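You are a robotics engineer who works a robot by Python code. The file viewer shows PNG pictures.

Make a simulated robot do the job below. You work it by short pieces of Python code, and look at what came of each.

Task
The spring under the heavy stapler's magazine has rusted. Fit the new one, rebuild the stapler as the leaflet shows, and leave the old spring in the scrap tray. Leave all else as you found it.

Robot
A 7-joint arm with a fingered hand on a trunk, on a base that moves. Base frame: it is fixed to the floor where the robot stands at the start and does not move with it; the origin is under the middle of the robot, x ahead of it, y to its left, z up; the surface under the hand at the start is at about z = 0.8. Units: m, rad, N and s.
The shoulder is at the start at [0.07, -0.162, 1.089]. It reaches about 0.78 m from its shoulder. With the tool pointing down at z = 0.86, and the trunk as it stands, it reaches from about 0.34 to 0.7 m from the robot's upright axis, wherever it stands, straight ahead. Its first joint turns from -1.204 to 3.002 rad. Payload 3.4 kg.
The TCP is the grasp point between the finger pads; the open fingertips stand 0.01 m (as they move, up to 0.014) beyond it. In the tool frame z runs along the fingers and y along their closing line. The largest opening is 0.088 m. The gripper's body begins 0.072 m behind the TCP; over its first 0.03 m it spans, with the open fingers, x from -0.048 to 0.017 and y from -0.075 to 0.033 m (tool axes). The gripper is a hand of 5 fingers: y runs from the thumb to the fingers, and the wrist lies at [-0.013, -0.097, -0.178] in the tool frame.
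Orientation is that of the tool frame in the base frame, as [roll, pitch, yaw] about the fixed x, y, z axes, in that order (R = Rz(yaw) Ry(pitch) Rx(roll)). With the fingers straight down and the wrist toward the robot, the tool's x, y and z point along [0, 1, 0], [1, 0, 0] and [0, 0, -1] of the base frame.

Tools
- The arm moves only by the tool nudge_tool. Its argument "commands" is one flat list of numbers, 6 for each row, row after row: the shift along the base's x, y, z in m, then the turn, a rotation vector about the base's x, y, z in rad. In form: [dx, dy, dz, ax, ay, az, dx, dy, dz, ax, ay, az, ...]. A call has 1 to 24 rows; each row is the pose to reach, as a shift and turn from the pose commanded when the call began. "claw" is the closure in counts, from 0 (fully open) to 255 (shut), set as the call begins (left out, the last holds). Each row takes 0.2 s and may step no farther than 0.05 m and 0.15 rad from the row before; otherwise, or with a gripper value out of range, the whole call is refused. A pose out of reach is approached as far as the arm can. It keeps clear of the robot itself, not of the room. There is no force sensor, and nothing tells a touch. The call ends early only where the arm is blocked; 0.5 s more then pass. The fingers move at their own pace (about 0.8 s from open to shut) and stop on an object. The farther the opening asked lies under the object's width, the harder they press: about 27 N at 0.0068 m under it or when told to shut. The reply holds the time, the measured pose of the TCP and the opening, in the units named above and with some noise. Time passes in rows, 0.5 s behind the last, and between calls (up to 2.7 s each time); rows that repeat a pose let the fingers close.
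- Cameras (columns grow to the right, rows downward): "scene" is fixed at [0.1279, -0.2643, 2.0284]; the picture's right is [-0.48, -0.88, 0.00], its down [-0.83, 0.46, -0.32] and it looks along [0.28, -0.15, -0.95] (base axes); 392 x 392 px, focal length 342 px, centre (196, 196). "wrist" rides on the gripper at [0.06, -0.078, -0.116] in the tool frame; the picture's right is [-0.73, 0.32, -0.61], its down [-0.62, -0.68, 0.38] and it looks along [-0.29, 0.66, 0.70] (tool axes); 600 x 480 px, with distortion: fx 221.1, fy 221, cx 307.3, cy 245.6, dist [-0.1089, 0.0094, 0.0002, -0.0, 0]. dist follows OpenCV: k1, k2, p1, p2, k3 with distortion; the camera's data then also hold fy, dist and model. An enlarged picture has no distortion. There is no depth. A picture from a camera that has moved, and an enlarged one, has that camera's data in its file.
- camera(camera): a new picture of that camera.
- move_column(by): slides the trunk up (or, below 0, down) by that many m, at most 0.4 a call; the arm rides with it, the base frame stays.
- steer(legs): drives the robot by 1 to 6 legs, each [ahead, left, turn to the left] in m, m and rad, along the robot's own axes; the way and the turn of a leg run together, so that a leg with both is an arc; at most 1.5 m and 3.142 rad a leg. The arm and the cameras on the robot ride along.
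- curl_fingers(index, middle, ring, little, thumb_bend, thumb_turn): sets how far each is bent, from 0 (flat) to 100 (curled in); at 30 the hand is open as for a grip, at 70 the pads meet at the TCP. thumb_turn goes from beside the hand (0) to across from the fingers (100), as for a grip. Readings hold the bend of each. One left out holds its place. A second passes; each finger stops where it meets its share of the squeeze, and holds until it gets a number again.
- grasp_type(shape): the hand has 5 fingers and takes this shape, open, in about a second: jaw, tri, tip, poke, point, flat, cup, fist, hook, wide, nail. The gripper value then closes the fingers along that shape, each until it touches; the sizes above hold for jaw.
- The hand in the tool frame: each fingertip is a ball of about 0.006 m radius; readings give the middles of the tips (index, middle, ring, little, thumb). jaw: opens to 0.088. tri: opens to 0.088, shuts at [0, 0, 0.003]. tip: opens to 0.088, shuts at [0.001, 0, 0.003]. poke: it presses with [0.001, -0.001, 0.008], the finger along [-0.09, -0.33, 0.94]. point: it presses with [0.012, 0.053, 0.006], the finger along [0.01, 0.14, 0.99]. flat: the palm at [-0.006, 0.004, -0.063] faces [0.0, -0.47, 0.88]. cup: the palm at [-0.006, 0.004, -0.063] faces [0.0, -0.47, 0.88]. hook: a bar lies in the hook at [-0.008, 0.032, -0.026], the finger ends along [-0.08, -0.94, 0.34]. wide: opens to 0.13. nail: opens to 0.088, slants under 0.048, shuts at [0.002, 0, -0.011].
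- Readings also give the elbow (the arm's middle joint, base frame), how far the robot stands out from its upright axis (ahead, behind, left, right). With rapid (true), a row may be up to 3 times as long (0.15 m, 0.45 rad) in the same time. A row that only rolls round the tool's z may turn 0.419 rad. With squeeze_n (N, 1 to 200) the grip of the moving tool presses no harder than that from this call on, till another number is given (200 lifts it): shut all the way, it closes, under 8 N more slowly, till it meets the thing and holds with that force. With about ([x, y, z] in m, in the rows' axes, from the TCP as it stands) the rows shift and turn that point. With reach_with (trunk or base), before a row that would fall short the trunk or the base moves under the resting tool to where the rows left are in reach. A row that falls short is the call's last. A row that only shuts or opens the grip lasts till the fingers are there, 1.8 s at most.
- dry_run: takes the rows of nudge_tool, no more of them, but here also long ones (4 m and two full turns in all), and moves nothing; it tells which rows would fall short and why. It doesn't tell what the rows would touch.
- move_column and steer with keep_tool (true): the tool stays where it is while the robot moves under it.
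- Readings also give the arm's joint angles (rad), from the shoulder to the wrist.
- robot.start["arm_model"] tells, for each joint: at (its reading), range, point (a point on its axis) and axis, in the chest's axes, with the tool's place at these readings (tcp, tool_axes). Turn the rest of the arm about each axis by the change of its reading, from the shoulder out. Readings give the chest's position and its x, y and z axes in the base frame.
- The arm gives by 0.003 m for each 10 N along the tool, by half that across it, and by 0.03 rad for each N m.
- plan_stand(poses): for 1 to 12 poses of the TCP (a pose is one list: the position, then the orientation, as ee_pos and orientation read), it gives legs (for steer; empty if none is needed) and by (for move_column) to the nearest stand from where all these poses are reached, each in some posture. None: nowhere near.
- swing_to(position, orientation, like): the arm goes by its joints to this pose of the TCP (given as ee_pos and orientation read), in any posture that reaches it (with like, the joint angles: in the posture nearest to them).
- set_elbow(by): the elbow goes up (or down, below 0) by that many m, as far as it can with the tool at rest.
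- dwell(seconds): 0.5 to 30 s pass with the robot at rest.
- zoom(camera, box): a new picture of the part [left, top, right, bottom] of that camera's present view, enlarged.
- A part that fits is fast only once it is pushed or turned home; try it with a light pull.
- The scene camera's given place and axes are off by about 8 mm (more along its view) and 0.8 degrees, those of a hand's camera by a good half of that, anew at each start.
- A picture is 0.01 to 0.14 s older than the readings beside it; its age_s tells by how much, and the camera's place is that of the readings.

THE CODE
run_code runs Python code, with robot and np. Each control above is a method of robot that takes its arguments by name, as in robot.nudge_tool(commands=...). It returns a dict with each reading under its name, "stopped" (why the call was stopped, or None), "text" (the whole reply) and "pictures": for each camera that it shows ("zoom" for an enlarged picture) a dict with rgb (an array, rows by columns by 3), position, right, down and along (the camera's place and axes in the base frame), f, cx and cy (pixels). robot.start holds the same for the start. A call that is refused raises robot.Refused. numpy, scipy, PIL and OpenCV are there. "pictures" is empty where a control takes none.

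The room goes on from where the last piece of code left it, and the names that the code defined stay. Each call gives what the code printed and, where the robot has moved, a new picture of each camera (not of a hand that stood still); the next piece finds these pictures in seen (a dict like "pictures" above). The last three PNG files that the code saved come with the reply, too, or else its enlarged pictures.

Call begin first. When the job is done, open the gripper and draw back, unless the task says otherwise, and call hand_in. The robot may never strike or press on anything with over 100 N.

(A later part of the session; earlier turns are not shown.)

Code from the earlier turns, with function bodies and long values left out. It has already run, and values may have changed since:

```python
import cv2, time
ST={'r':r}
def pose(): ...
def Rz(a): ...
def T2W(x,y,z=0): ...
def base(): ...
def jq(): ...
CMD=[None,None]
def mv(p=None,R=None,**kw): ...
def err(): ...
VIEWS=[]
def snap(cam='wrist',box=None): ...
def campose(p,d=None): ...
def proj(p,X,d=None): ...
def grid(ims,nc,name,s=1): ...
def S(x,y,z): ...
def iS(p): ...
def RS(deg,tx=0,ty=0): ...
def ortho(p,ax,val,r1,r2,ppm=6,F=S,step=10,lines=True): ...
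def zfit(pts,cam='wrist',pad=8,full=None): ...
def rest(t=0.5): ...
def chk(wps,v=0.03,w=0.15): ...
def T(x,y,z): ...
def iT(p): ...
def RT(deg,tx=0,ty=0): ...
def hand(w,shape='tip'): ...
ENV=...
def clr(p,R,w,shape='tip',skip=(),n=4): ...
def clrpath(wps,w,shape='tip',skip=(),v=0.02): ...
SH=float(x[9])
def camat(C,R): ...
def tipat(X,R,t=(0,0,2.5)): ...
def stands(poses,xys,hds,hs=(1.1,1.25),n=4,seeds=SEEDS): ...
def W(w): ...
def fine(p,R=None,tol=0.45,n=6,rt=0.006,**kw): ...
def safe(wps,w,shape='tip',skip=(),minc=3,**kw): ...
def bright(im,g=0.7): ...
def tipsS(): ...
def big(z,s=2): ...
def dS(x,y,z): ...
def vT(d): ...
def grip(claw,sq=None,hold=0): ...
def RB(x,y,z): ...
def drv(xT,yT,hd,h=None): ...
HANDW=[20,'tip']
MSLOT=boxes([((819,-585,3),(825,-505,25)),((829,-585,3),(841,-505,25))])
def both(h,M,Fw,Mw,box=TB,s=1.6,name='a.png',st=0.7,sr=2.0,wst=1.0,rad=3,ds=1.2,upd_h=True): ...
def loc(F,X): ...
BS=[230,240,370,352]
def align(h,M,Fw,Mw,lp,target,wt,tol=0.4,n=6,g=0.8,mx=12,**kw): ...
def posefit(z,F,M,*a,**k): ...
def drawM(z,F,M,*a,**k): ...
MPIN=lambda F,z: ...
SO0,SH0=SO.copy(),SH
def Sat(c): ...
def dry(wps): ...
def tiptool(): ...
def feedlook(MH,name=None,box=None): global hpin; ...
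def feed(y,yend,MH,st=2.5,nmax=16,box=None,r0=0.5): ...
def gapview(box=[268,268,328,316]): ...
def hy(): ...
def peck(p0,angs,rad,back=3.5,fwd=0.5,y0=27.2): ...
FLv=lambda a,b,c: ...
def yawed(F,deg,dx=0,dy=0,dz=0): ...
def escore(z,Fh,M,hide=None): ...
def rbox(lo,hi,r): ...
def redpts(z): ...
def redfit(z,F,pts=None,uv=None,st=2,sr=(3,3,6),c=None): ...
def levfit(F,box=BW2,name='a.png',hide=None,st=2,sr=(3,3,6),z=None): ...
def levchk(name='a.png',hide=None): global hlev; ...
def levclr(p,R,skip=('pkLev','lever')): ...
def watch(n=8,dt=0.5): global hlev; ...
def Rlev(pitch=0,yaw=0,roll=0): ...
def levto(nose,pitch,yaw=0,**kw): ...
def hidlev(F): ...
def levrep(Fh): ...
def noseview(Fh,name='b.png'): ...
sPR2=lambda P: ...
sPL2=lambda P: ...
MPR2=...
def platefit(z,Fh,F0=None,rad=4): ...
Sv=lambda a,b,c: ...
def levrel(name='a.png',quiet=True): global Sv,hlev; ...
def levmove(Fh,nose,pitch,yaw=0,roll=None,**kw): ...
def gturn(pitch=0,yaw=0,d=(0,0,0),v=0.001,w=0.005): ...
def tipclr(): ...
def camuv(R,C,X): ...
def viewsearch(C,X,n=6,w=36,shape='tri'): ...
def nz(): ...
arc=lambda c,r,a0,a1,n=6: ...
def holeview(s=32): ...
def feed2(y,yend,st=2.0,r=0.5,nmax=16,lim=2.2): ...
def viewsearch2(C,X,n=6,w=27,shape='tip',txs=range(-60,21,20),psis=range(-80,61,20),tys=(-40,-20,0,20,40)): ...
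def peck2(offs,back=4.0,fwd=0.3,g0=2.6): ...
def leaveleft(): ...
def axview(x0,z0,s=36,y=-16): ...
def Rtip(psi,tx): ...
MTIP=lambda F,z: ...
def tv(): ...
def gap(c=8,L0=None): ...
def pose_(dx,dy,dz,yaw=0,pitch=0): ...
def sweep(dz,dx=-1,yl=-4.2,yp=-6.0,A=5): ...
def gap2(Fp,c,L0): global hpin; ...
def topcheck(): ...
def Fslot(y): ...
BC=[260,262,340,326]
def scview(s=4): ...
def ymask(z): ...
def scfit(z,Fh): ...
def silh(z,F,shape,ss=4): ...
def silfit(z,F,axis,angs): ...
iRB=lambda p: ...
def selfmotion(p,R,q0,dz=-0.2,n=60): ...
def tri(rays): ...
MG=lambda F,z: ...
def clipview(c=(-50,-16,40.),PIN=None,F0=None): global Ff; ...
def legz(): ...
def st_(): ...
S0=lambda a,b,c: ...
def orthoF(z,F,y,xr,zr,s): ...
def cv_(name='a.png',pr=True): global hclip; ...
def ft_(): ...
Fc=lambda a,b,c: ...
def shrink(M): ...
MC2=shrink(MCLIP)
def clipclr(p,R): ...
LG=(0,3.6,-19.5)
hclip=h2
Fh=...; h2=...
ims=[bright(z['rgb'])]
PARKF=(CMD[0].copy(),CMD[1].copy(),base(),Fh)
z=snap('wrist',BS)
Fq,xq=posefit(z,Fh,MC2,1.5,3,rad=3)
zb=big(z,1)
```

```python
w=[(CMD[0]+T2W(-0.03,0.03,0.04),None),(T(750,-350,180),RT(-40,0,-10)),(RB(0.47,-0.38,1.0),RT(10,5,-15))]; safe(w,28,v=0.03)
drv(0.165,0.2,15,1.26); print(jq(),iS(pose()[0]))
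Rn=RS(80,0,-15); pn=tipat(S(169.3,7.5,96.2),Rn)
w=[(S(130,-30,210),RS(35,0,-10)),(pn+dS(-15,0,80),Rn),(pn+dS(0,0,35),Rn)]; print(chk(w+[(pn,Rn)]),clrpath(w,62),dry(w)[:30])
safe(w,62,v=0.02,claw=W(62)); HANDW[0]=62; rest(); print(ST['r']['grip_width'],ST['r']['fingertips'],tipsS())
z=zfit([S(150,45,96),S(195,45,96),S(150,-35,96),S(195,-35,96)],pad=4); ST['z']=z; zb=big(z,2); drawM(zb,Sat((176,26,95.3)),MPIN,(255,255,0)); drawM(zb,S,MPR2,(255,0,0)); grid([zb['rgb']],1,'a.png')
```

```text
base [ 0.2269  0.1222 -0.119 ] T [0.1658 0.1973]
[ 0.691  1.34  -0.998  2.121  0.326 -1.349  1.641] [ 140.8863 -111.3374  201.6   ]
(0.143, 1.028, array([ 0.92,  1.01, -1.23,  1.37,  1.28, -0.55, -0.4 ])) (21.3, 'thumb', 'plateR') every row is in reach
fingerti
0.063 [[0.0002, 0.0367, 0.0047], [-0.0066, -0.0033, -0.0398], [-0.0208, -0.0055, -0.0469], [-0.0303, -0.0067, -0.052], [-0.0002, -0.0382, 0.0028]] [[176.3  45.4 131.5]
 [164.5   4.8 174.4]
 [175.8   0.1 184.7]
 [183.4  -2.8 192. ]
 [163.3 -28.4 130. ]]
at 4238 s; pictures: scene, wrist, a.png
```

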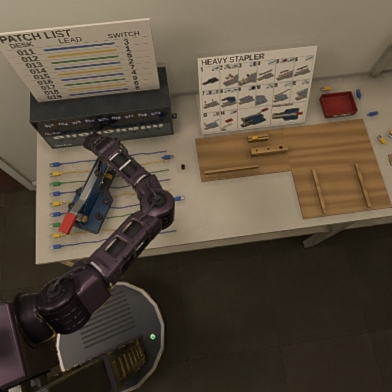

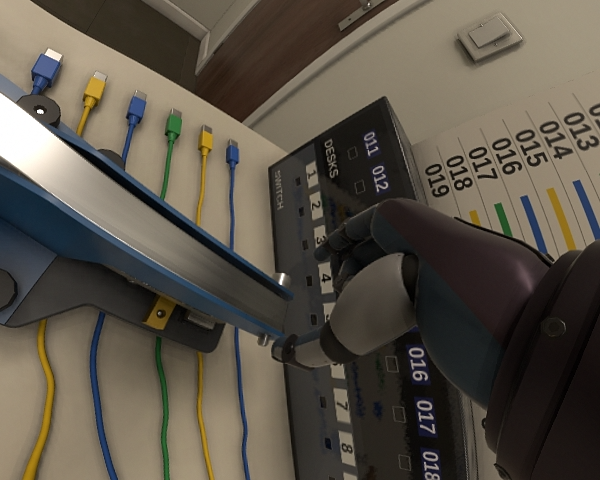

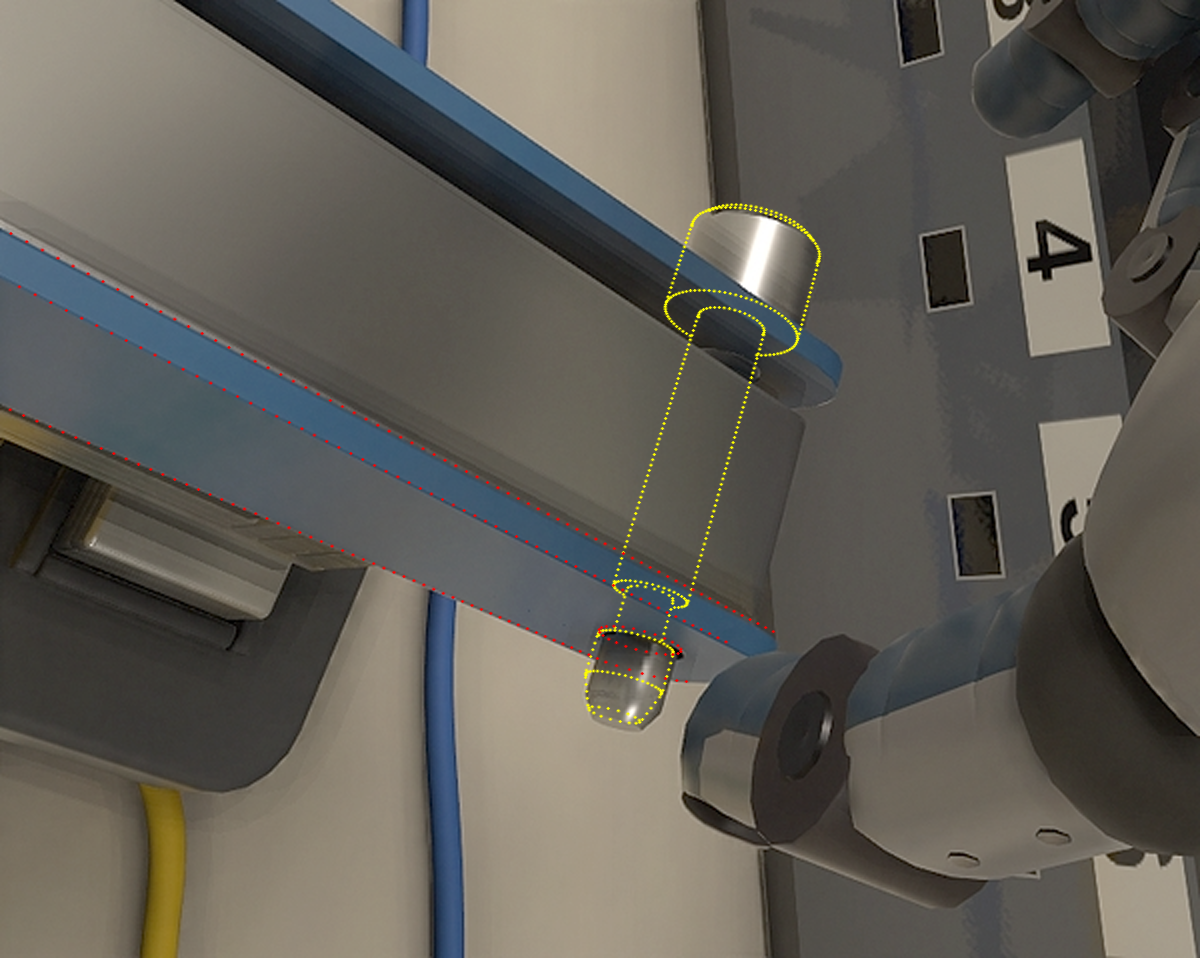

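```python
Rn=RS(79,0,-15); pn=tipat(S(168.7,8.0,97.0),Rn); safe([(pn,Rn)],62,v=0.004,minc=2); fine(pn,Rn,tol=0.7,n=2); print(tipsS()[[0,4]])
NB=None
def nose(s=1.0):
    z=zfit([S(160,42,96),S(192,42,96),S(160,-30,96),S(192,-30,96)],pad=2); ST['z']=z; return cv2.resize(bright(z['rgb']),None,fx=s,fy=s,interpolation=cv2.INTER_CUBIC)
ims=[nose(1.5)]
grip(255,sq=5); st_(); print(tipsS()[[0,4]]); ims.append(nose(1.5)); grid(ims,2,'a.png')
```

```text
[[175.9  43.6  97.2]
 [161.7 -29.9  95.3]]
grip 0.0429 [51.0, 99.0, 100.0, 100.0, 50.0, 100.0] [[-0.0002, 0.0266, 0.0026], [-0.0067, -0.0031, -0.0468], [0.0, -0.0287, 0.0012]]
hand [168.1   7.5  99.1] lag [ 0.8  0.7 -0.2] 0.0429 55.3
[[173.8  33.5  98.6]
 [162.9 -20.7  97.1]]
at 4247 s; pictures: scene, wrist, a.png
```

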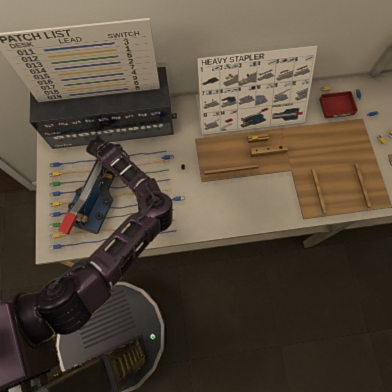

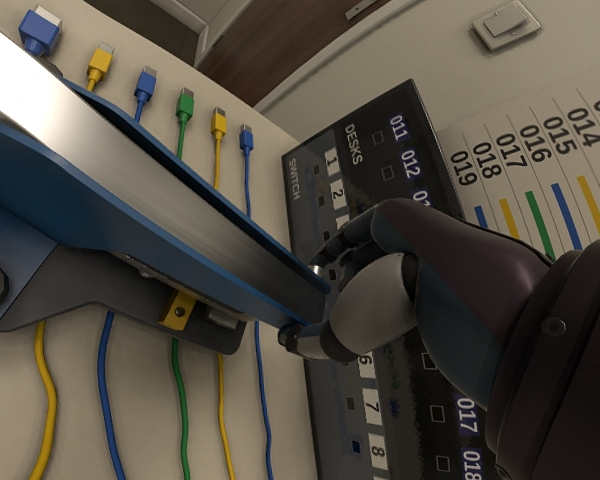

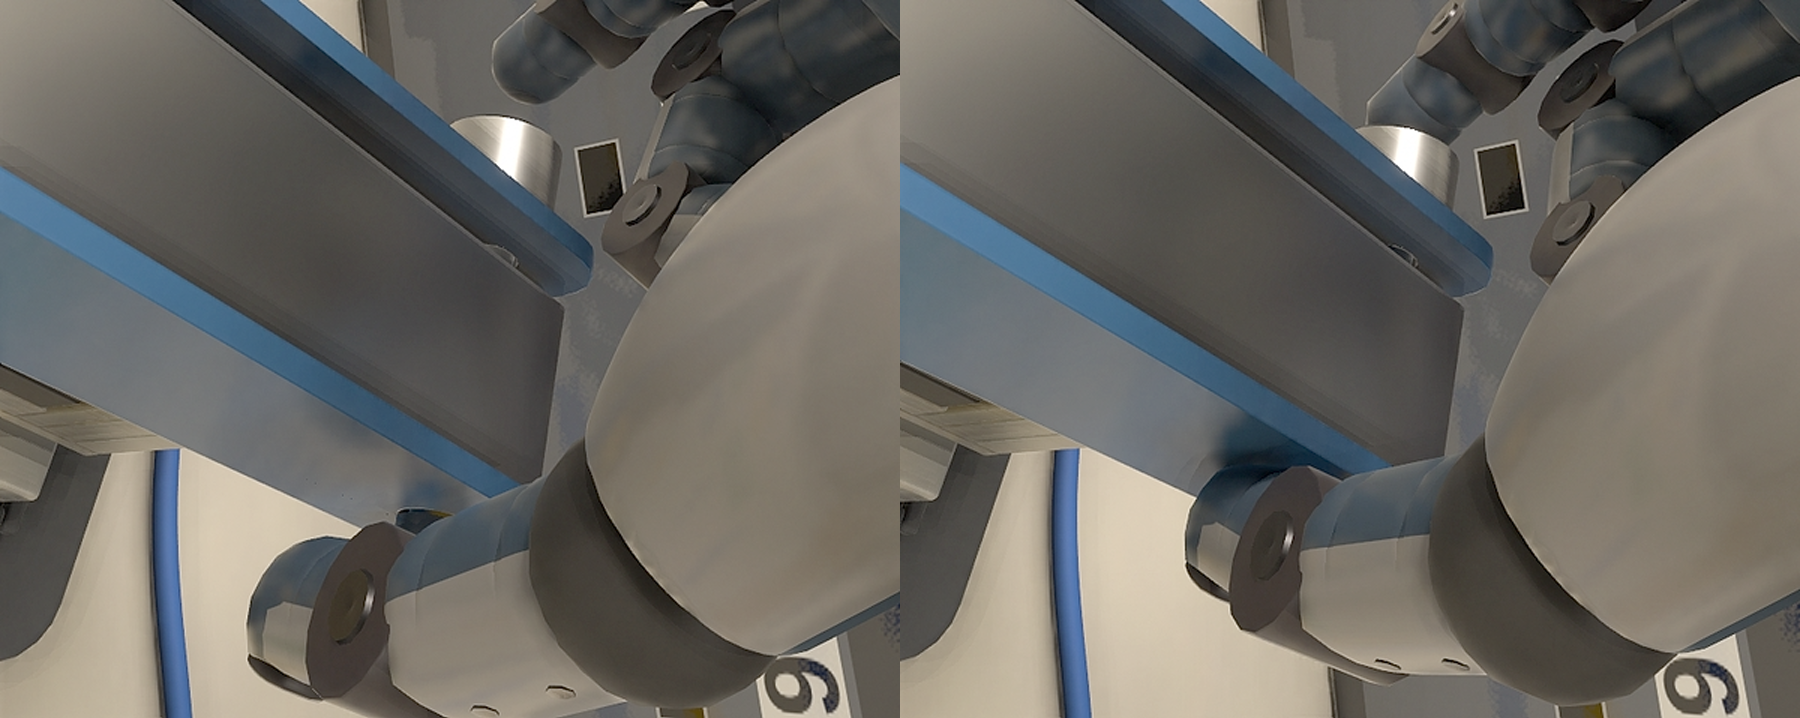

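```python
NBX=ST['z']['box']
def edges(z,xr=(150,160)):
    ys=np.arange(-24,26,0.1); xs=np.arange(*xr,0.5); X=np.array([[S(a,b,107) for b in ys] for a in xs]).reshape(-1,3); uv=proj(z,X).astype(np.float32)
    im=z['rgb'].astype(np.float32); g=np.stack([cv2.remap(im[...,c],uv[:,:1],uv[:,1:],cv2.INTER_LINEAR).reshape(len(xs),-1).mean(0) for c in range(3)],1)
    d=np.linalg.norm(cv2.GaussianBlur(np.gradient(np.sqrt(g),axis=0),(1,5),1),axis=1); pk=[i for i in range(2,len(d)-2) if d[i]==d[i-2:i+3].max() and d[i]>0.06]
    return [(round(float(ys[i]),1),round(float(d[i]),2)) for i in pk]
print(edges(VIEWS[-3]));print(edges(ST['z']))
ims=[]
for f in (10,16):
    grip(255,sq=f); rest(); st_(); z=snap('wrist',NBX); ST['z']=z; print(f,edges(z)); ims.append(cv2.resize(bright(z['rgb']),None,fx=1.5,fy=1.5))
grid(ims,2,'a.png')
```

```text
[(-23.5, 0.19), (-21.0, 0.09), (-20.5, 0.07), (-18.0, 0.08), (-17.1, 0.31), (-16.1, 0.46), (-13.0, 0.12), (8.3, 0.21), (14.7, 0.21), (17.5, 0.33), (19.9, 0.09), (20.4, 0.09), (21.6, 0.13)]
[(-21.4, 0.1), (-20.7, 0.16), (-20.1, 0.11), (-17.8, 0.34), (-17.4, 0.8), (-16.7, 0.08), (-16.1, 1.06), (-13.1, 0.56), (-12.5, 0.31), (-11.6, 0.09), (-10.6, 0.15), (-10.2, 0.06), (7.1, 0.06), (7.7, 0.61), (8.2, 1.91), (9.1, 0.12), (10.5, 0.15), (11.1, 0.33), (11.9, 0.19), (14.8, 0.64), (17.8, 1.28), (18.6, 0.07), (20.0, 0.12), (20.9, 0.15), (21.9, 0.18), (22.4, 0.08), (23.3, 0.07), (24.1, 0.07)]
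grip 0.0411 [52.0, 100.0, 100.0, 100.0, 52.0, 100.0] [[-0.0002, 0.0266, 0.0026], [-0.0078, -0.002, -0.0484], [0.0, -0.0287, 0.0012]]
hand [167.9   7.3  99.6] lag [0.7 0.5 0.3] 0.0404 55.4
10 [(-23.5, 0.17), (-22.8, 0.1), (-21.5, 0.13), (-21.0, 0.12), (-20.5, 0.08), (-19.0, 0.06), (-18.5, 0.06), (-18.1, 0.07), (-16.6, 0.76), (-13.7, 0.51), (-13.0, 0.33), (-12.1, 0.1), (-11.2, 0.15), (6.6, 0.07), (7.2, 0.62), (7.7, 1.83), (8.6, 0.11), (10.0, 0.15), (10.7, 0.32), (11.5, 0.2), (14.4, 0.63), (17.3, 1.13), (18.1, 0.07), (18.5, 0.07), (19.7, 0.11), (20.4, 0.1), (21.3, 0.19), (21.7, 0.07)]
grip 0.0383 [52.0, 100.0, 100.0, 100.0, 55.0, 100.0] [[0.0001, 0.0248, 0.0031], [-0.007, -0.002, -0.0489], [-0.0016, -0.0275, 0.0013]]
hand [168.    6.9  99.5] lag [0.8 0.2 0.3] 0.0383 52.6
16 [(-23.8, 0.24), (-22.9, 0.27), (-21.8, 0.09), (-20.8, 0.13), (-18.2, 0.07), (-16.7, 0.79), (-13.6, 0.5), (-13.0, 0.34), (-12.1, 0.09), (-11.1, 0.14), (-10.7, 0.06), (6.6, 0.06), (7.2, 0.6), (7.7, 1.99), (8.6, 0.12), (10.0, 0.14), (10.6, 0.29), (11.5, 0.2), (14.4, 0.63), (17.3, 1.16), (18.4, 0.07), (19.4, 0.11), (20.1, 0.08), (20.5, 0.12), (21.3, 0.19), (22.0, 0.06), (22.8, 0.06), (25.4, 0.06)]
at 4253 s; pictures: scene, wrist, a.png
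```

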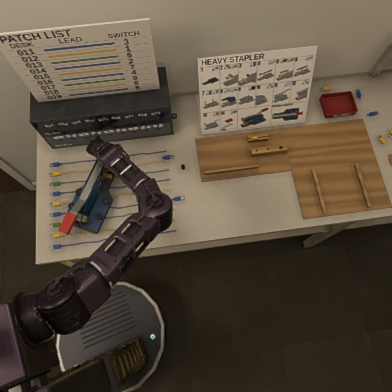

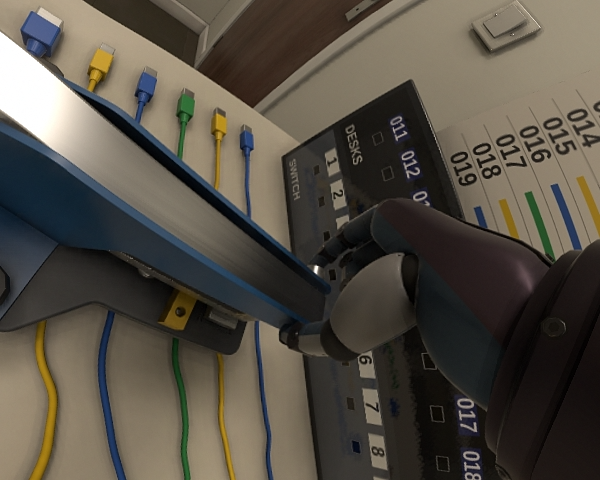

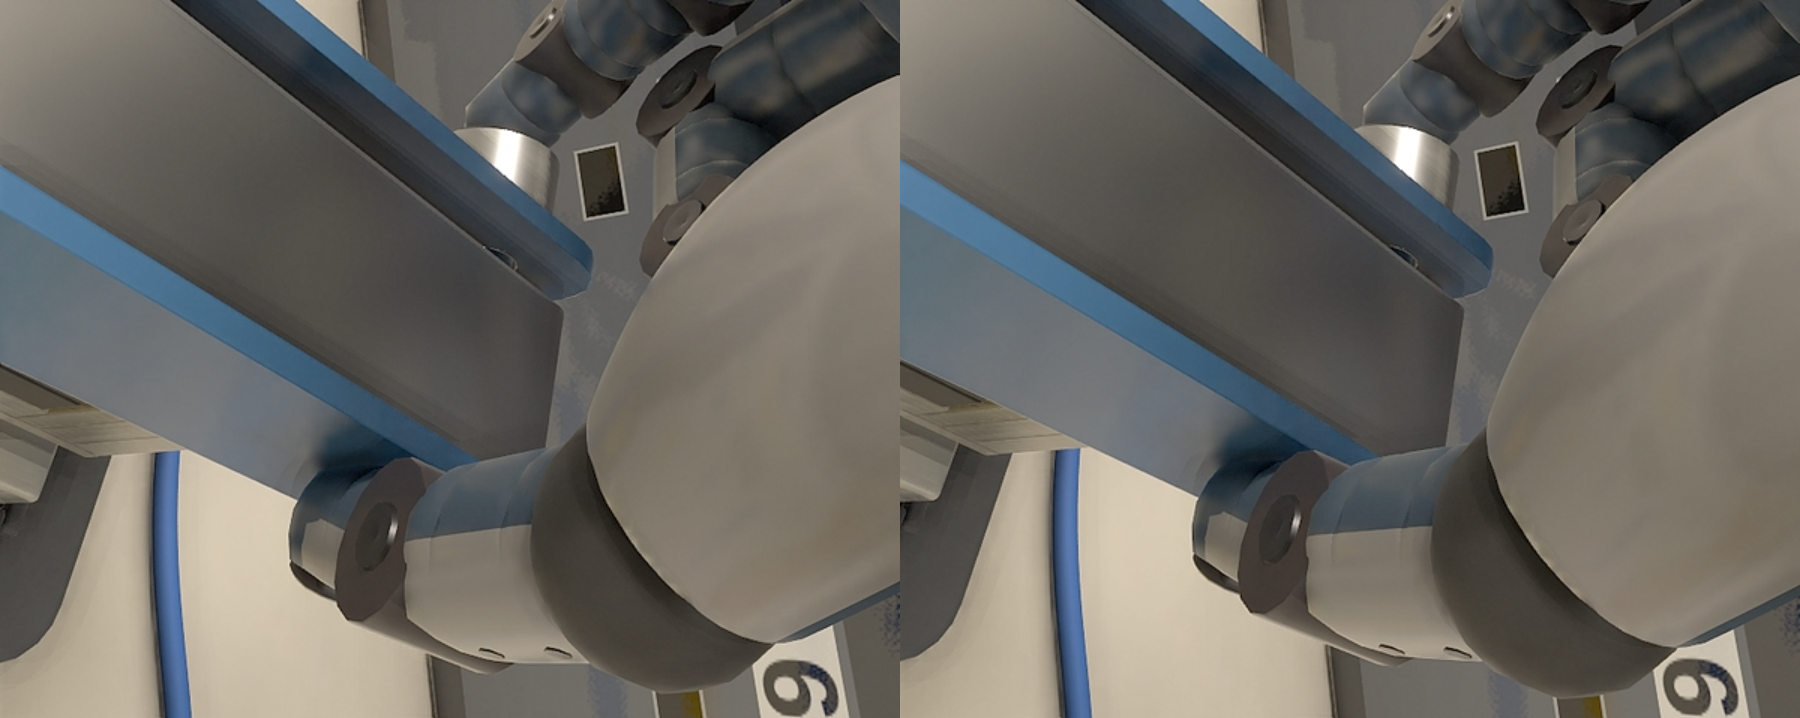

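```python
mv(claw=W(62),hold=2); safe([(CMD[0]+dS(0,0,30),None)],62,v=0.006,minc=1)
def topnose(name='a.png',C=(135,-15,262)):
    R=RS(79,0,-15) ; 
    z=zfit([S(160,34,96),S(190,34,96),S(160,-30,96),S(190,-30,96)],pad=3); ST['z']=z; print(iS(campose(z)[0]))
    grid([ortho(z,'z',107,(160,192),(-32,34),16,step=2),ortho(z,'z',95.3,(160,192),(-32,34),16,step=2)],2,name)
w=[(CMD[0]+dS(0,0,25),None),(camat(S(120,-17,275),Rn),Rn)]; print(chk(w),clrpath(w,62),iS(w[-1][0])); safe(w,62,v=0.015); rest(); topnose()
```

```text
(0.605, 1.084, array([ 1.11,  0.89, -1.11,  1.17,  1.39, -0.81, -0.56])) (3.1, 'index', 'switch') [220.4325  42.6425 185.3994]
[122.1519 -17.033  275.615 ]
at 4260 s; pictures: scene, wrist, a.png
```

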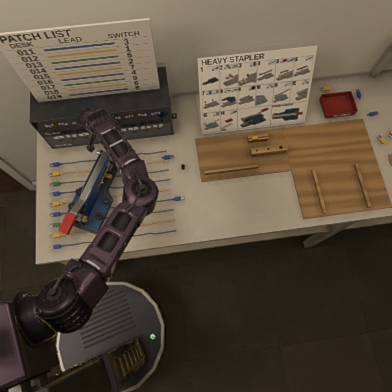

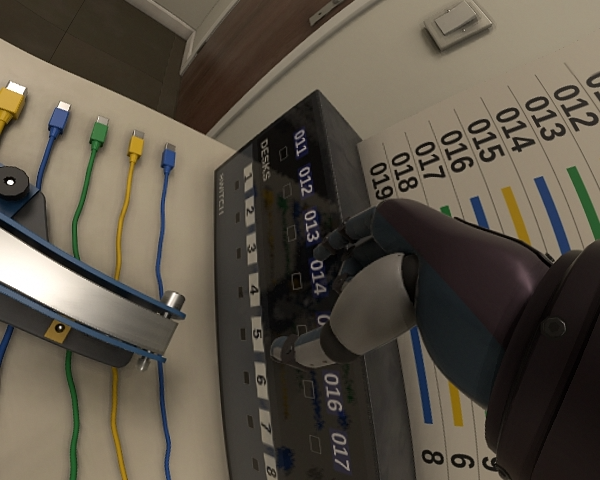

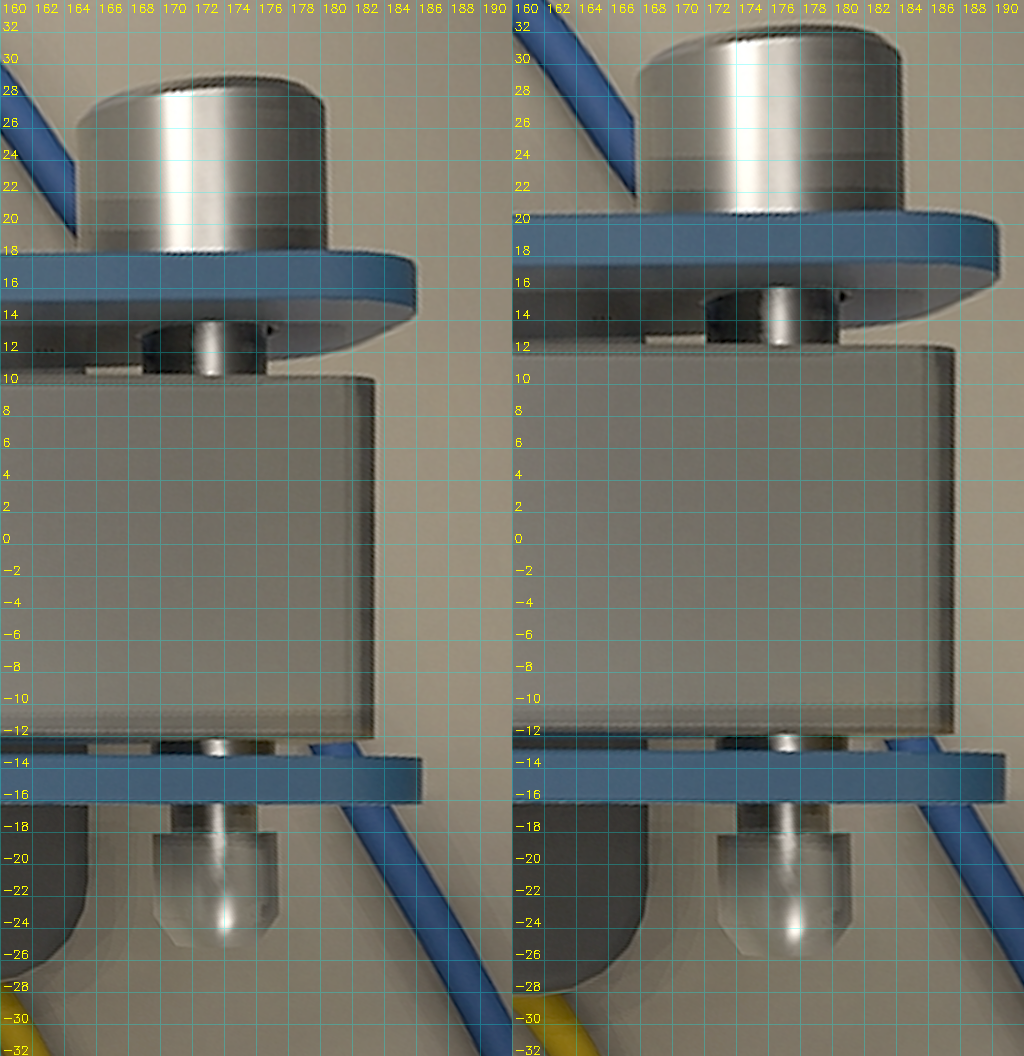

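```python
Rq=RS(90,0,-15); pq=tipat(S(156.5,1.0,98.0),Rq)
w=[(CMD[0]+dS(-40,-25,-5),None),(pq+dS(0,0,40),Rq)]; print(chk(w+[(pq,Rq)]),clrpath(w,48),clr(pq,Rq,48))
safe(w,62,v=0.015,claw=W(48),minc=2); HANDW[0]=48; safe([(pq,Rq)],48,v=0.005,minc=1); fine(pq,Rq,tol=0.7,n=2); print(tipsS()[[0,4]])
z=zfit([S(135,25,107),S(192,35,96),S(135,-25,107),S(192,-30,96)],pad=2); NBX=z['box']; ST['z']=z
big_=lambda L:[a for a in L if a[1]>0.4]
print(big_(edges(z,(138,146)))); ims=[bright(z['rgb'])]
for f in (5,10,16):
    grip(255,sq=f); rest(); st_(); z=snap('wrist',NBX); ST['z']=z; print(f,big_(edges(z,(138,146)))); ims.append(bright(z['rgb']))
grid(ims,2,'a.png',1.3)
```

```text
(0.627, 1.033, array([ 0.86,  1.02, -1.13,  1.39,  1.43, -0.66, -0.7 ])) (11.3, 'wrist', 'plateR') [(5.6, 'index', 'pinFs'), (8.0, 'thumb', 'plateR'), (9.8, 'thumb', 'pinFs'), (10.0, 'index', 'plateL')]
[[155.9  30.7  96.9]
 [155.4 -28.4  98.3]]
[(-10.4, 0.49), (10.2, 0.75), (10.8, 2.26), (13.6, 0.44), (18.1, 1.21)]
grip 0.0269 [56.0, 99.0, 100.0, 100.0, 59.0, 100.0] [[0.0005, 0.0209, 0.0026], [-0.0071, -0.0028, -0.0474], [-0.0002, -0.0224, 0.0033]]
hand [156.2  -0.4 100.1] lag [ 1.4 -1.  -0.2] 0.0269 43.3
5 [(-12.1, 0.5), (7.9, 0.69), (8.4, 2.27), (11.2, 0.44), (15.5, 1.08), (18.5, 0.45)]
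grip 0.0265 [56.0, 100.0, 100.0, 100.0, 59.0, 100.0] [[0.0002, 0.0208, 0.0029], [-0.0071, -0.0028, -0.0474], [-0.0002, -0.0224, 0.0033]]
hand [156.1  -0.4  99.8] lag [ 1.3 -1.  -0.6] 0.0272 43.2
10 [(-12.1, 0.5), (7.8, 0.66), (8.3, 2.34), (15.4, 1.1), (18.4, 0.45)]
grip 0.0264 [57.0, 100.0, 100.0, 100.0, 59.0, 100.0] [[0.0003, 0.0203, 0.0027], [-0.0074, -0.0008, -0.0488], [-0.0002, -0.0224, 0.0033]]
hand [156.4  -0.6  99.9] lag [ 1.6 -1.2 -0.4] 0.0263 41.4
16 [(-11.9, 0.53), (7.8, 0.65), (8.3, 2.32), (15.4, 1.11), (18.4, 0.45)]
at 4275 s; pictures: scene, wrist, a.png
```

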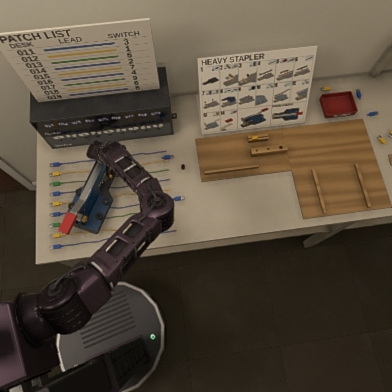

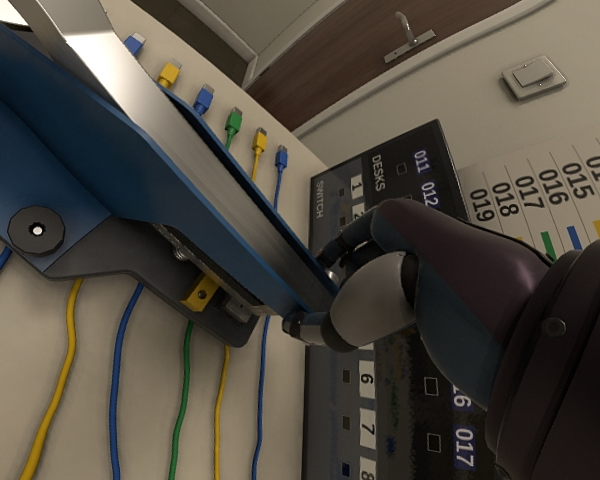

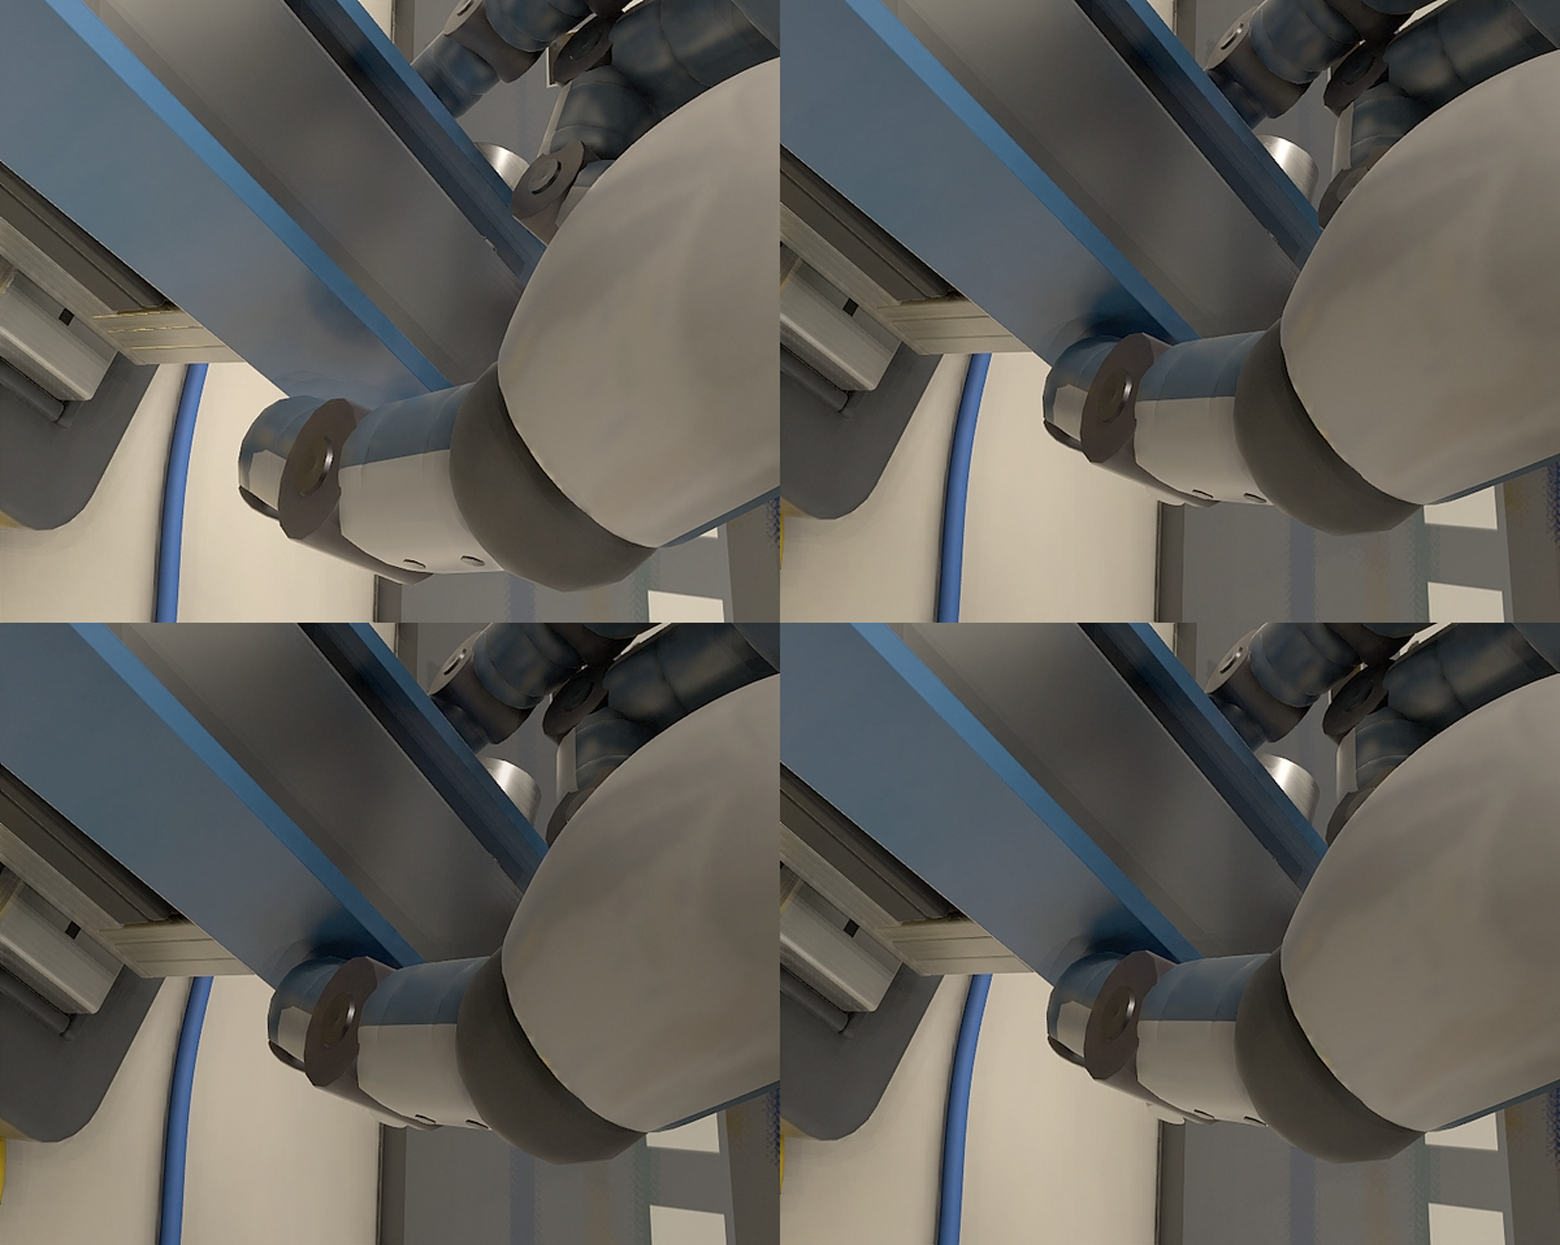

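```python
mv(claw=W(48),hold=2); safe([(CMD[0]+dS(0,0,30),None)],48,v=0.006,minc=0.5)
RTOP=RS(40,0,-15); PTOP=camat(S(110,-16,262),RTOP); w=[(CMD[0]+dS(0,-10,25),None),(PTOP,RTOP)]; print(chk(w),clrpath(w,48),iS(PTOP),camuv(RTOP,S(110,-16,262),S(176,0,100))); safe(w,48,v=0.015,minc=8); rest(); topnose()
cand=[]
for v in VIEWS[:130]:
    if v.get('cam')!='wrist': continue
    X=S0(176,0,105); uv=proj(v,X); C=campose(v)[0]; d=Rz(-SH0)@(C-X)
    if 100<uv[0]<500 and 80<uv[1]<400 and (campose(v)[1][:,2]@(X-C))>0: cand.append((round(float(np.linalg.norm(proj(v,S0(176,1,105))-uv)),1),v['id'],(d*1000).round().tolist()))
print(sorted(cand)[::-1][:14])
```

```text
(0.585, 1.088, array([ 0.9 ,  1.05, -1.01,  1.5 ,  0.66, -0.83,  0.61])) (12.3, 'index', 'switch') [230.7973 -16.1055 177.8561] (np.float64(155.36558368721052), np.float64(321.9555932627174))
[111.8417 -15.2988 262.3406]
[(4.3, 76, [-42.0, 3.0, 197.0]), (1.1, 103, [-122.0, 9.0, 198.0]), (1.1, 75, [-42.0, 3.0, 197.0]), (1.0, 109, [-159.0, -102.0, 210.0]), (0.9, 127, [-165.0, -32.0, 224.0]), (0.9, 125, [-156.0, 68.0, 174.0]), (0.9, 121, [-158.0, -59.0, 202.0]), (0.9, 117, [-145.0, -49.0, 207.0]), (0.9, 113, [-144.0, 30.0, 232.0]), (0.9, 105, [-235.0, 42.0, 177.0]), (0.9, 101, [-178.0, -92.0, 156.0]), (0.9, 95, [-180.0, -81.0, 178.0]), (0.9, 19, [-205.0, -25.0, 225.0]), (0.9, 9, [-214.0, -50.0, 207.0])]
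at 4282 s; pictures: scene, wrist, a.png
```

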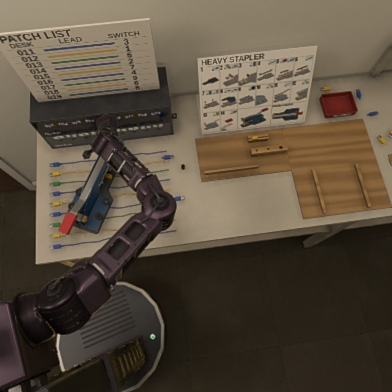

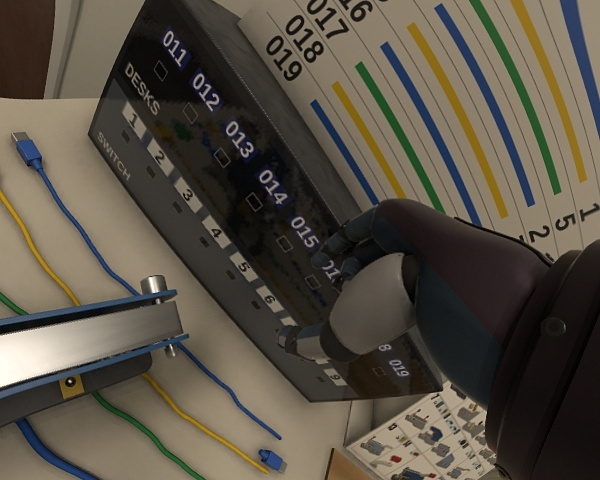

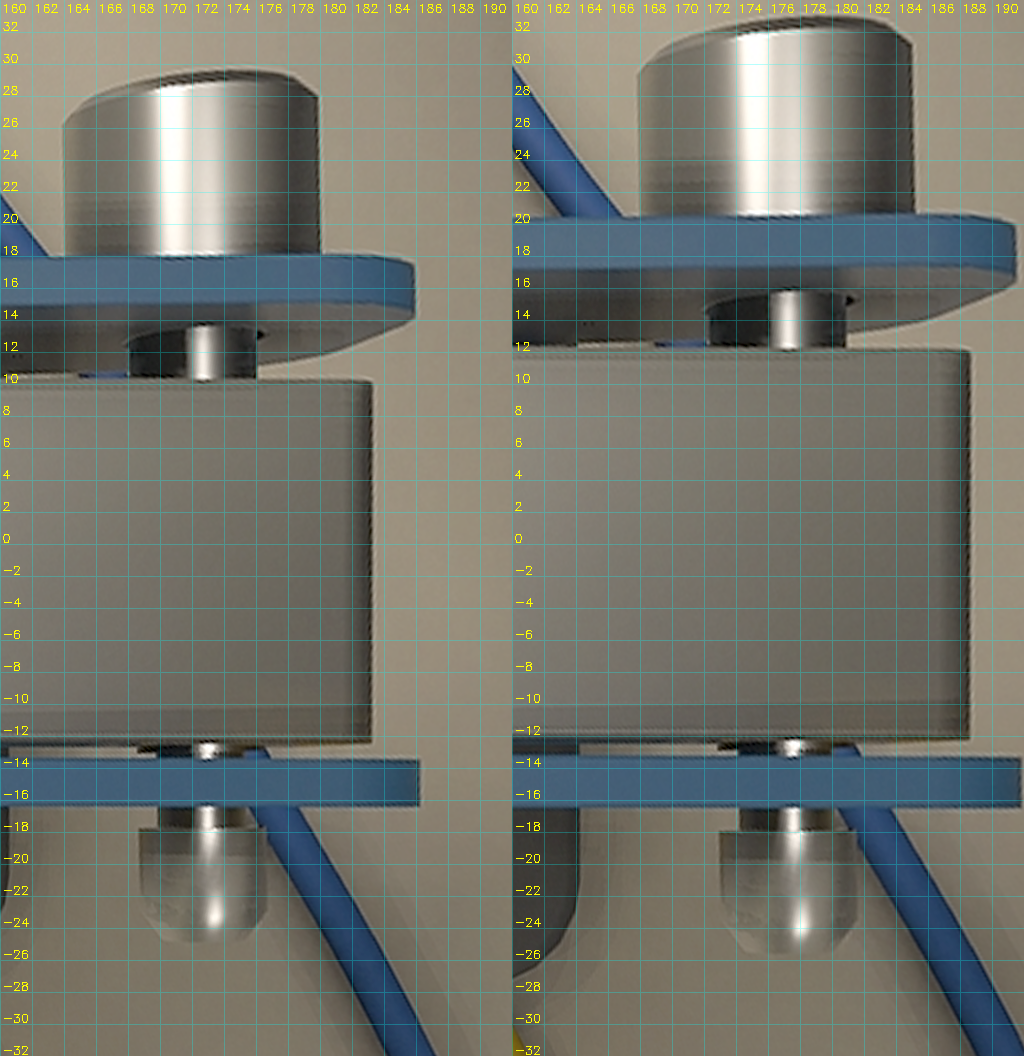

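```python
v=VIEWS[76]
a=ortho(v,'z',107,(150,192),(-32,34),12,F=S0,step=2)
z=zfit([S(100,25,107),S(190,25,107),S(100,-25,107),S(190,-25,107)],pad=2)
f=snap(); 
b=ortho(z,'z',107,(95,192),(-32,34),12,step=2)
grid([a],1,'a.png'); grid([b],1,'b.png'); print(iS(campose(z)[0]))
for xr in ((100,108),(125,133),(150,158),(178,184)): print(xr,[e for e in edges(z,xr) if e[1]>0.3])
```

```text
[111.8417 -15.2988 262.3406]
(100, 108) [(-16.0, 1.36), (-13.2, 1.62), (-12.5, 0.57), (-11.6, 2.43), (9.8, 2.44), (10.6, 3.35), (14.5, 1.77), (17.2, 0.81)]
(125, 133) [(-16.2, 1.44), (-13.2, 2.0), (-12.6, 1.06), (-12.0, 1.6), (9.8, 1.27), (10.6, 3.14), (14.7, 1.63), (17.7, 0.87)]
(150, 158) [(-16.3, 1.16), (-13.3, 1.05), (-12.1, 1.53), (-11.3, 0.32), (9.7, 0.52), (10.5, 1.56), (14.9, 1.13), (18.0, 0.98)]
(178, 184) [(-16.3, 0.84), (-13.3, 1.2), (-12.5, 0.88), (10.4, 1.14), (11.7, 0.48), (12.9, 0.37), (15.3, 0.35), (18.2, 0.62)]
at 4282 s; pictures: a.png, b.png
```

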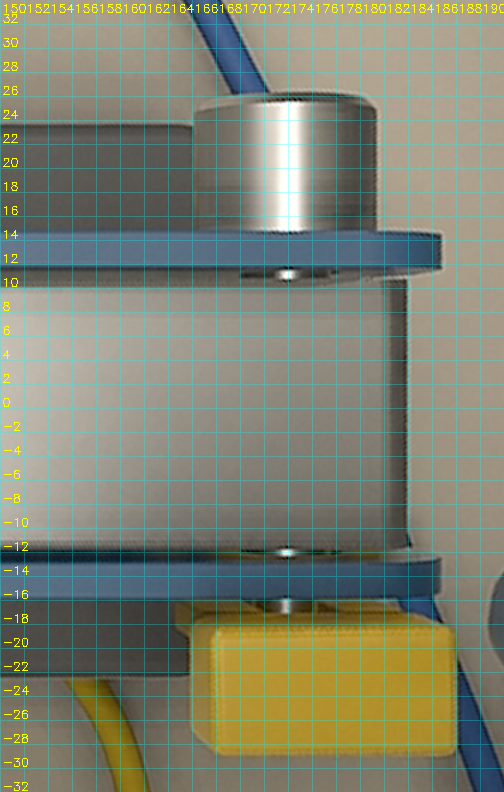

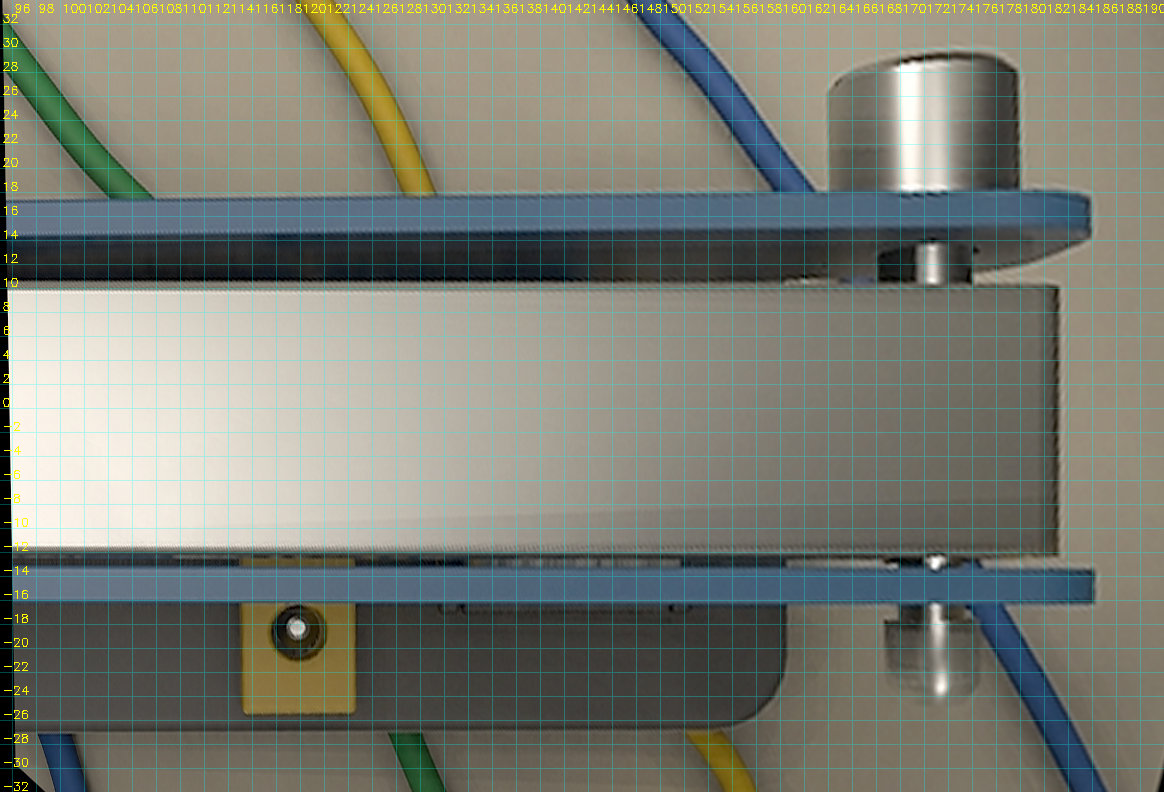

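```python
def pushpose(side,R,w,who,x=42,z=32,gap=0):
    c=w/2+6; t=np.array((0,c,3) if who=='index' else (0,-c,1.5)); return S(x,side*(15+6+gap),z)-R@t/1000
def pushclr(side,R,w,who):
    p=pushpose(side,R,w,who); Rs_=Rz(-SH)@R; ps=iS(p); m=99; nm=None
    for hn,Hs in hand(w).items():
        P=Hs[:,:3]@Rs_.T+ps; r=Hs[:,3]
        if hn==who:
            far=np.linalg.norm(P-[42,side*21,32],axis=1)>16; P=P[far]; r=r[far]
        for en in ('table','base','plateR','plateL','lever','nutRF','nutLF','nutRR','nutLR','switch','guide'):
            if hn in('wrist','cam') and en.startswith('plate') and P[:,2].min()-r.max()>110: continue
            d=float((ENV[en](P)-r).min())
            if d<m: m,nm=d,(hn,en)
    return round(m,1),nm
res={1:[],-1:[]}
for side in (1,-1):
    for psi in range(-90,121,30):
        for tx in (20,35,50):
            for ty in (-30,0,30):
                R=RS(psi,-side*tx,ty)
                for who in ('index','thumb'):
                    for w_ in (16,50):
                        k=pushclr(side,R,w_,who)
                        if k[0]>2.5: res[side].append((k[0],psi,-side*tx,ty,who,w_,k[1]))
    res[side].sort(reverse=True); print(side,len(res[side]))
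    for r in res[side][:25]: print('  ',r)
```

```text
1 9
   (7.5, 0, -50, 30, 'index', 50, ('little', 'plateL'))
   (4.5, 30, -35, 0, 'thumb', 50, ('thumb', 'plateL'))
   (4.1, 30, -50, -30, 'thumb', 16, ('thumb', 'plateL'))
   (4.0, 0, -50, 30, 'index', 16, ('little', 'plateL'))
   (3.4, 0, -50, 0, 'thumb', 50, ('thumb', 'nutLF'))
   (3.2, 30, -50, -30, 'thumb', 50, ('thumb', 'nutLF'))
   (3.1, 30, -35, -30, 'thumb', 50, ('thumb', 'plateL'))
   (2.9, 0, -50, 0, 'thumb', 16, ('thumb', 'nutLF'))
   (2.9, -30, -35, 30, 'index', 50, ('little', 'plateL'))
-1 15
   (7.3, 0, 35, 0, 'thumb', 16, ('thumb', 'nutRF'))
   (7.2, 0, 35, 0, 'thumb', 50, ('index', 'guide'))
   (6.8, 0, 35, 30, 'index', 50, ('ring', 'nutRF'))
   (5.0, 30, 35, 30, 'thumb', 16, ('thumb', 'nutRF'))
   (5.0, 0, 35, 30, 'index', 16, ('index', 'plateR'))
   (4.6, 120, 35, -30, 'index', 50, ('index', 'plateR'))
   (4.5, -30, 35, 0, 'thumb', 50, ('thumb', 'plateR'))
   (3.8, 0, 20, 0, 'thumb', 50, ('thumb', 'plateR'))
   (3.8, 0, 20, 0, 'thumb', 16, ('thumb', 'plateR'))
   (3.7, 0, 50, 0, 'thumb', 50, ('thumb', 'nutRF'))
   (3.7, -30, 50, -30, 'thumb', 50, ('thumb', 'nutRF'))
   (3.6, 30, 35, 30, 'index', 50, ('thumb', 'nutRR'))
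   (3.2, 0, 50, 0, 'thumb', 16, ('thumb', 'nutRF'))
   (3.2, 0, 20, 30, 'index', 50, ('index', 'plateR'))
   (3.1, -30, 35, -30, 'thumb', 50, ('thumb', 'plateR'))
at 4282 s; pictures: none, as the robot has not moved
```

```python
RL=RS(30,-35,0); RR_=RS(0,35,0)
for R in (RS(30,-35,0),RS(20,-40,-15),RS(30,-40,-25)):
    pl=pushpose(1,R,50,'thumb'); print(pushclr(1,R,50,'thumb'))
    o=stands([(pl+dS(0,50,70),R),(pl,R)],[(0.165,y) for y in (0.2,0.35,0.5,0.62)],[-30,-10,15],hs=(1.26,),n=3,seeds=[jq()])
pr=pushpose(-1,RR_,50,'thumb'); o=stands([(pr+dS(0,-50,70),RR_),(pr,RR_)],[(0.165,y) for y in (0.2,0.35,0.5)],[-10,15],hs=(1.26,),n=6,seeds=[jq()])
```

```text
(4.5, ('thumb', 'plateL'))
    (0.25, 0.165, 0.5, -10, 1.26, [1.16, 0.44, -1.46, 0.97, 0.69, -1.17, 0.36])
    (0.24, 0.165, 0.5, 15, 1.26, [0.97, 1.11, -1.36, 1.38, 0.73, -1.17, 0.57])
    (0.22, 0.165, 0.62, 15, 1.26, [0.84, 1.18, -1.19, 1.06, 0.87, -0.92, 0.21])
(5.9, ('thumb', 'plateL'))
    (0.41, 0.165, 0.62, 15, 1.26, [0.66, 1.23, -1.13, 1.31, 0.29, -1.0, 0.8])
    (0.17, 0.165, 0.62, -10, 1.26, [0.98, 0.59, -1.2, 0.98, 0.17, -0.99, 0.48])
    (0.11, 0.165, 0.5, -10, 1.26, [0.98, 0.47, -1.3, 1.19, 0.12, -1.3, 0.64])
(4.5, ('thumb', 'plateL'))
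    (0.46, 0.165, 0.62, 15, 1.26, [0.58, 1.27, -1.12, 1.4, 0.13, -0.91, 0.83])
    (0.27, 0.165, 0.62, -10, 1.26, [0.92, 0.66, -1.19, 1.11, 0.07, -0.9, 0.43])
    (0.19, 0.165, 0.5, -10, 1.26, [0.9, 0.52, -1.24, 1.31, -0.02, -1.22, 0.53])
    (0.45, 0.165, 0.35, -10, 1.26, [0.58, 0.97, -0.89, 1.55, 0.92, -0.51, 1.06])
    (0.42, 0.165, 0.2, 15, 1.26, [-0.07, 1.23, -0.52, 2.02, 0.12, -0.72, 2.11])
    (0.33, 0.165, 0.5, 15, 1.26, [-0.08, 1.49, -0.81, 1.03, 0.41, 0.46, 2.08])
    (0.27, 0.165, 0.2, -10, 1.26, [0.52, 0.71, -0.89, 1.81, 0.36, -0.86, 1.5])
    (0.2, 0.165, 0.5, -10, 1.26, [0.67, 0.91, -0.69, 0.91, 1.78, -0.67, -0.06])
at 4282 s; pictures: none, as the robot has not moved
```

```python
def width(name='b.png'):
    z=zfit([S(100,25,107),S(190,25,107),S(100,-25,107),S(190,-25,107)],pad=2); ST['z']=z
    if name: grid([ortho(z,'z',107,(95,192),(-32,36),12,step=2)],1,name)
    for xr in ((100,108),(150,158),(179,184)): print('  ',xr,[e[0] for e in edges(z,xr) if e[1]>0.3])
pr=pushpose(-1,RR_,50,'thumb',gap=7); w=[(S(170,-70,185),RS(20,10,-5)),(pr+dS(0,-60,85),RR_),(pr+dS(0,-12,22),RR_),(pr,RR_)]; print(chk(w),clrpath(w,50),dry(w)[:30])
safe(w[:2],50,v=0.02,claw=W(50)); HANDW[0]=50; safe(w[2:],50,v=0.008); rest(); print(tipsS()[[0,4]])
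z=snap('wrist',[200,200,400,360]); ST['z']=z; zb=big(z,2); drawM(zb,S,MPR2,(255,0,0)); grid([zb['rgb']],1,'a.png')
```

```text
(0.438, 0.936, array([ 0.07,  0.94, -0.61,  1.78,  0.03, -0.7 ,  1.96])) (3.0, 'thumb', 'nutRF') every row is in reach
fingerti
[[104.9 -25.   32. ]
 [ 42.8 -25.9  33.6]]
at 4289 s; pictures: scene, wrist, a.png
```

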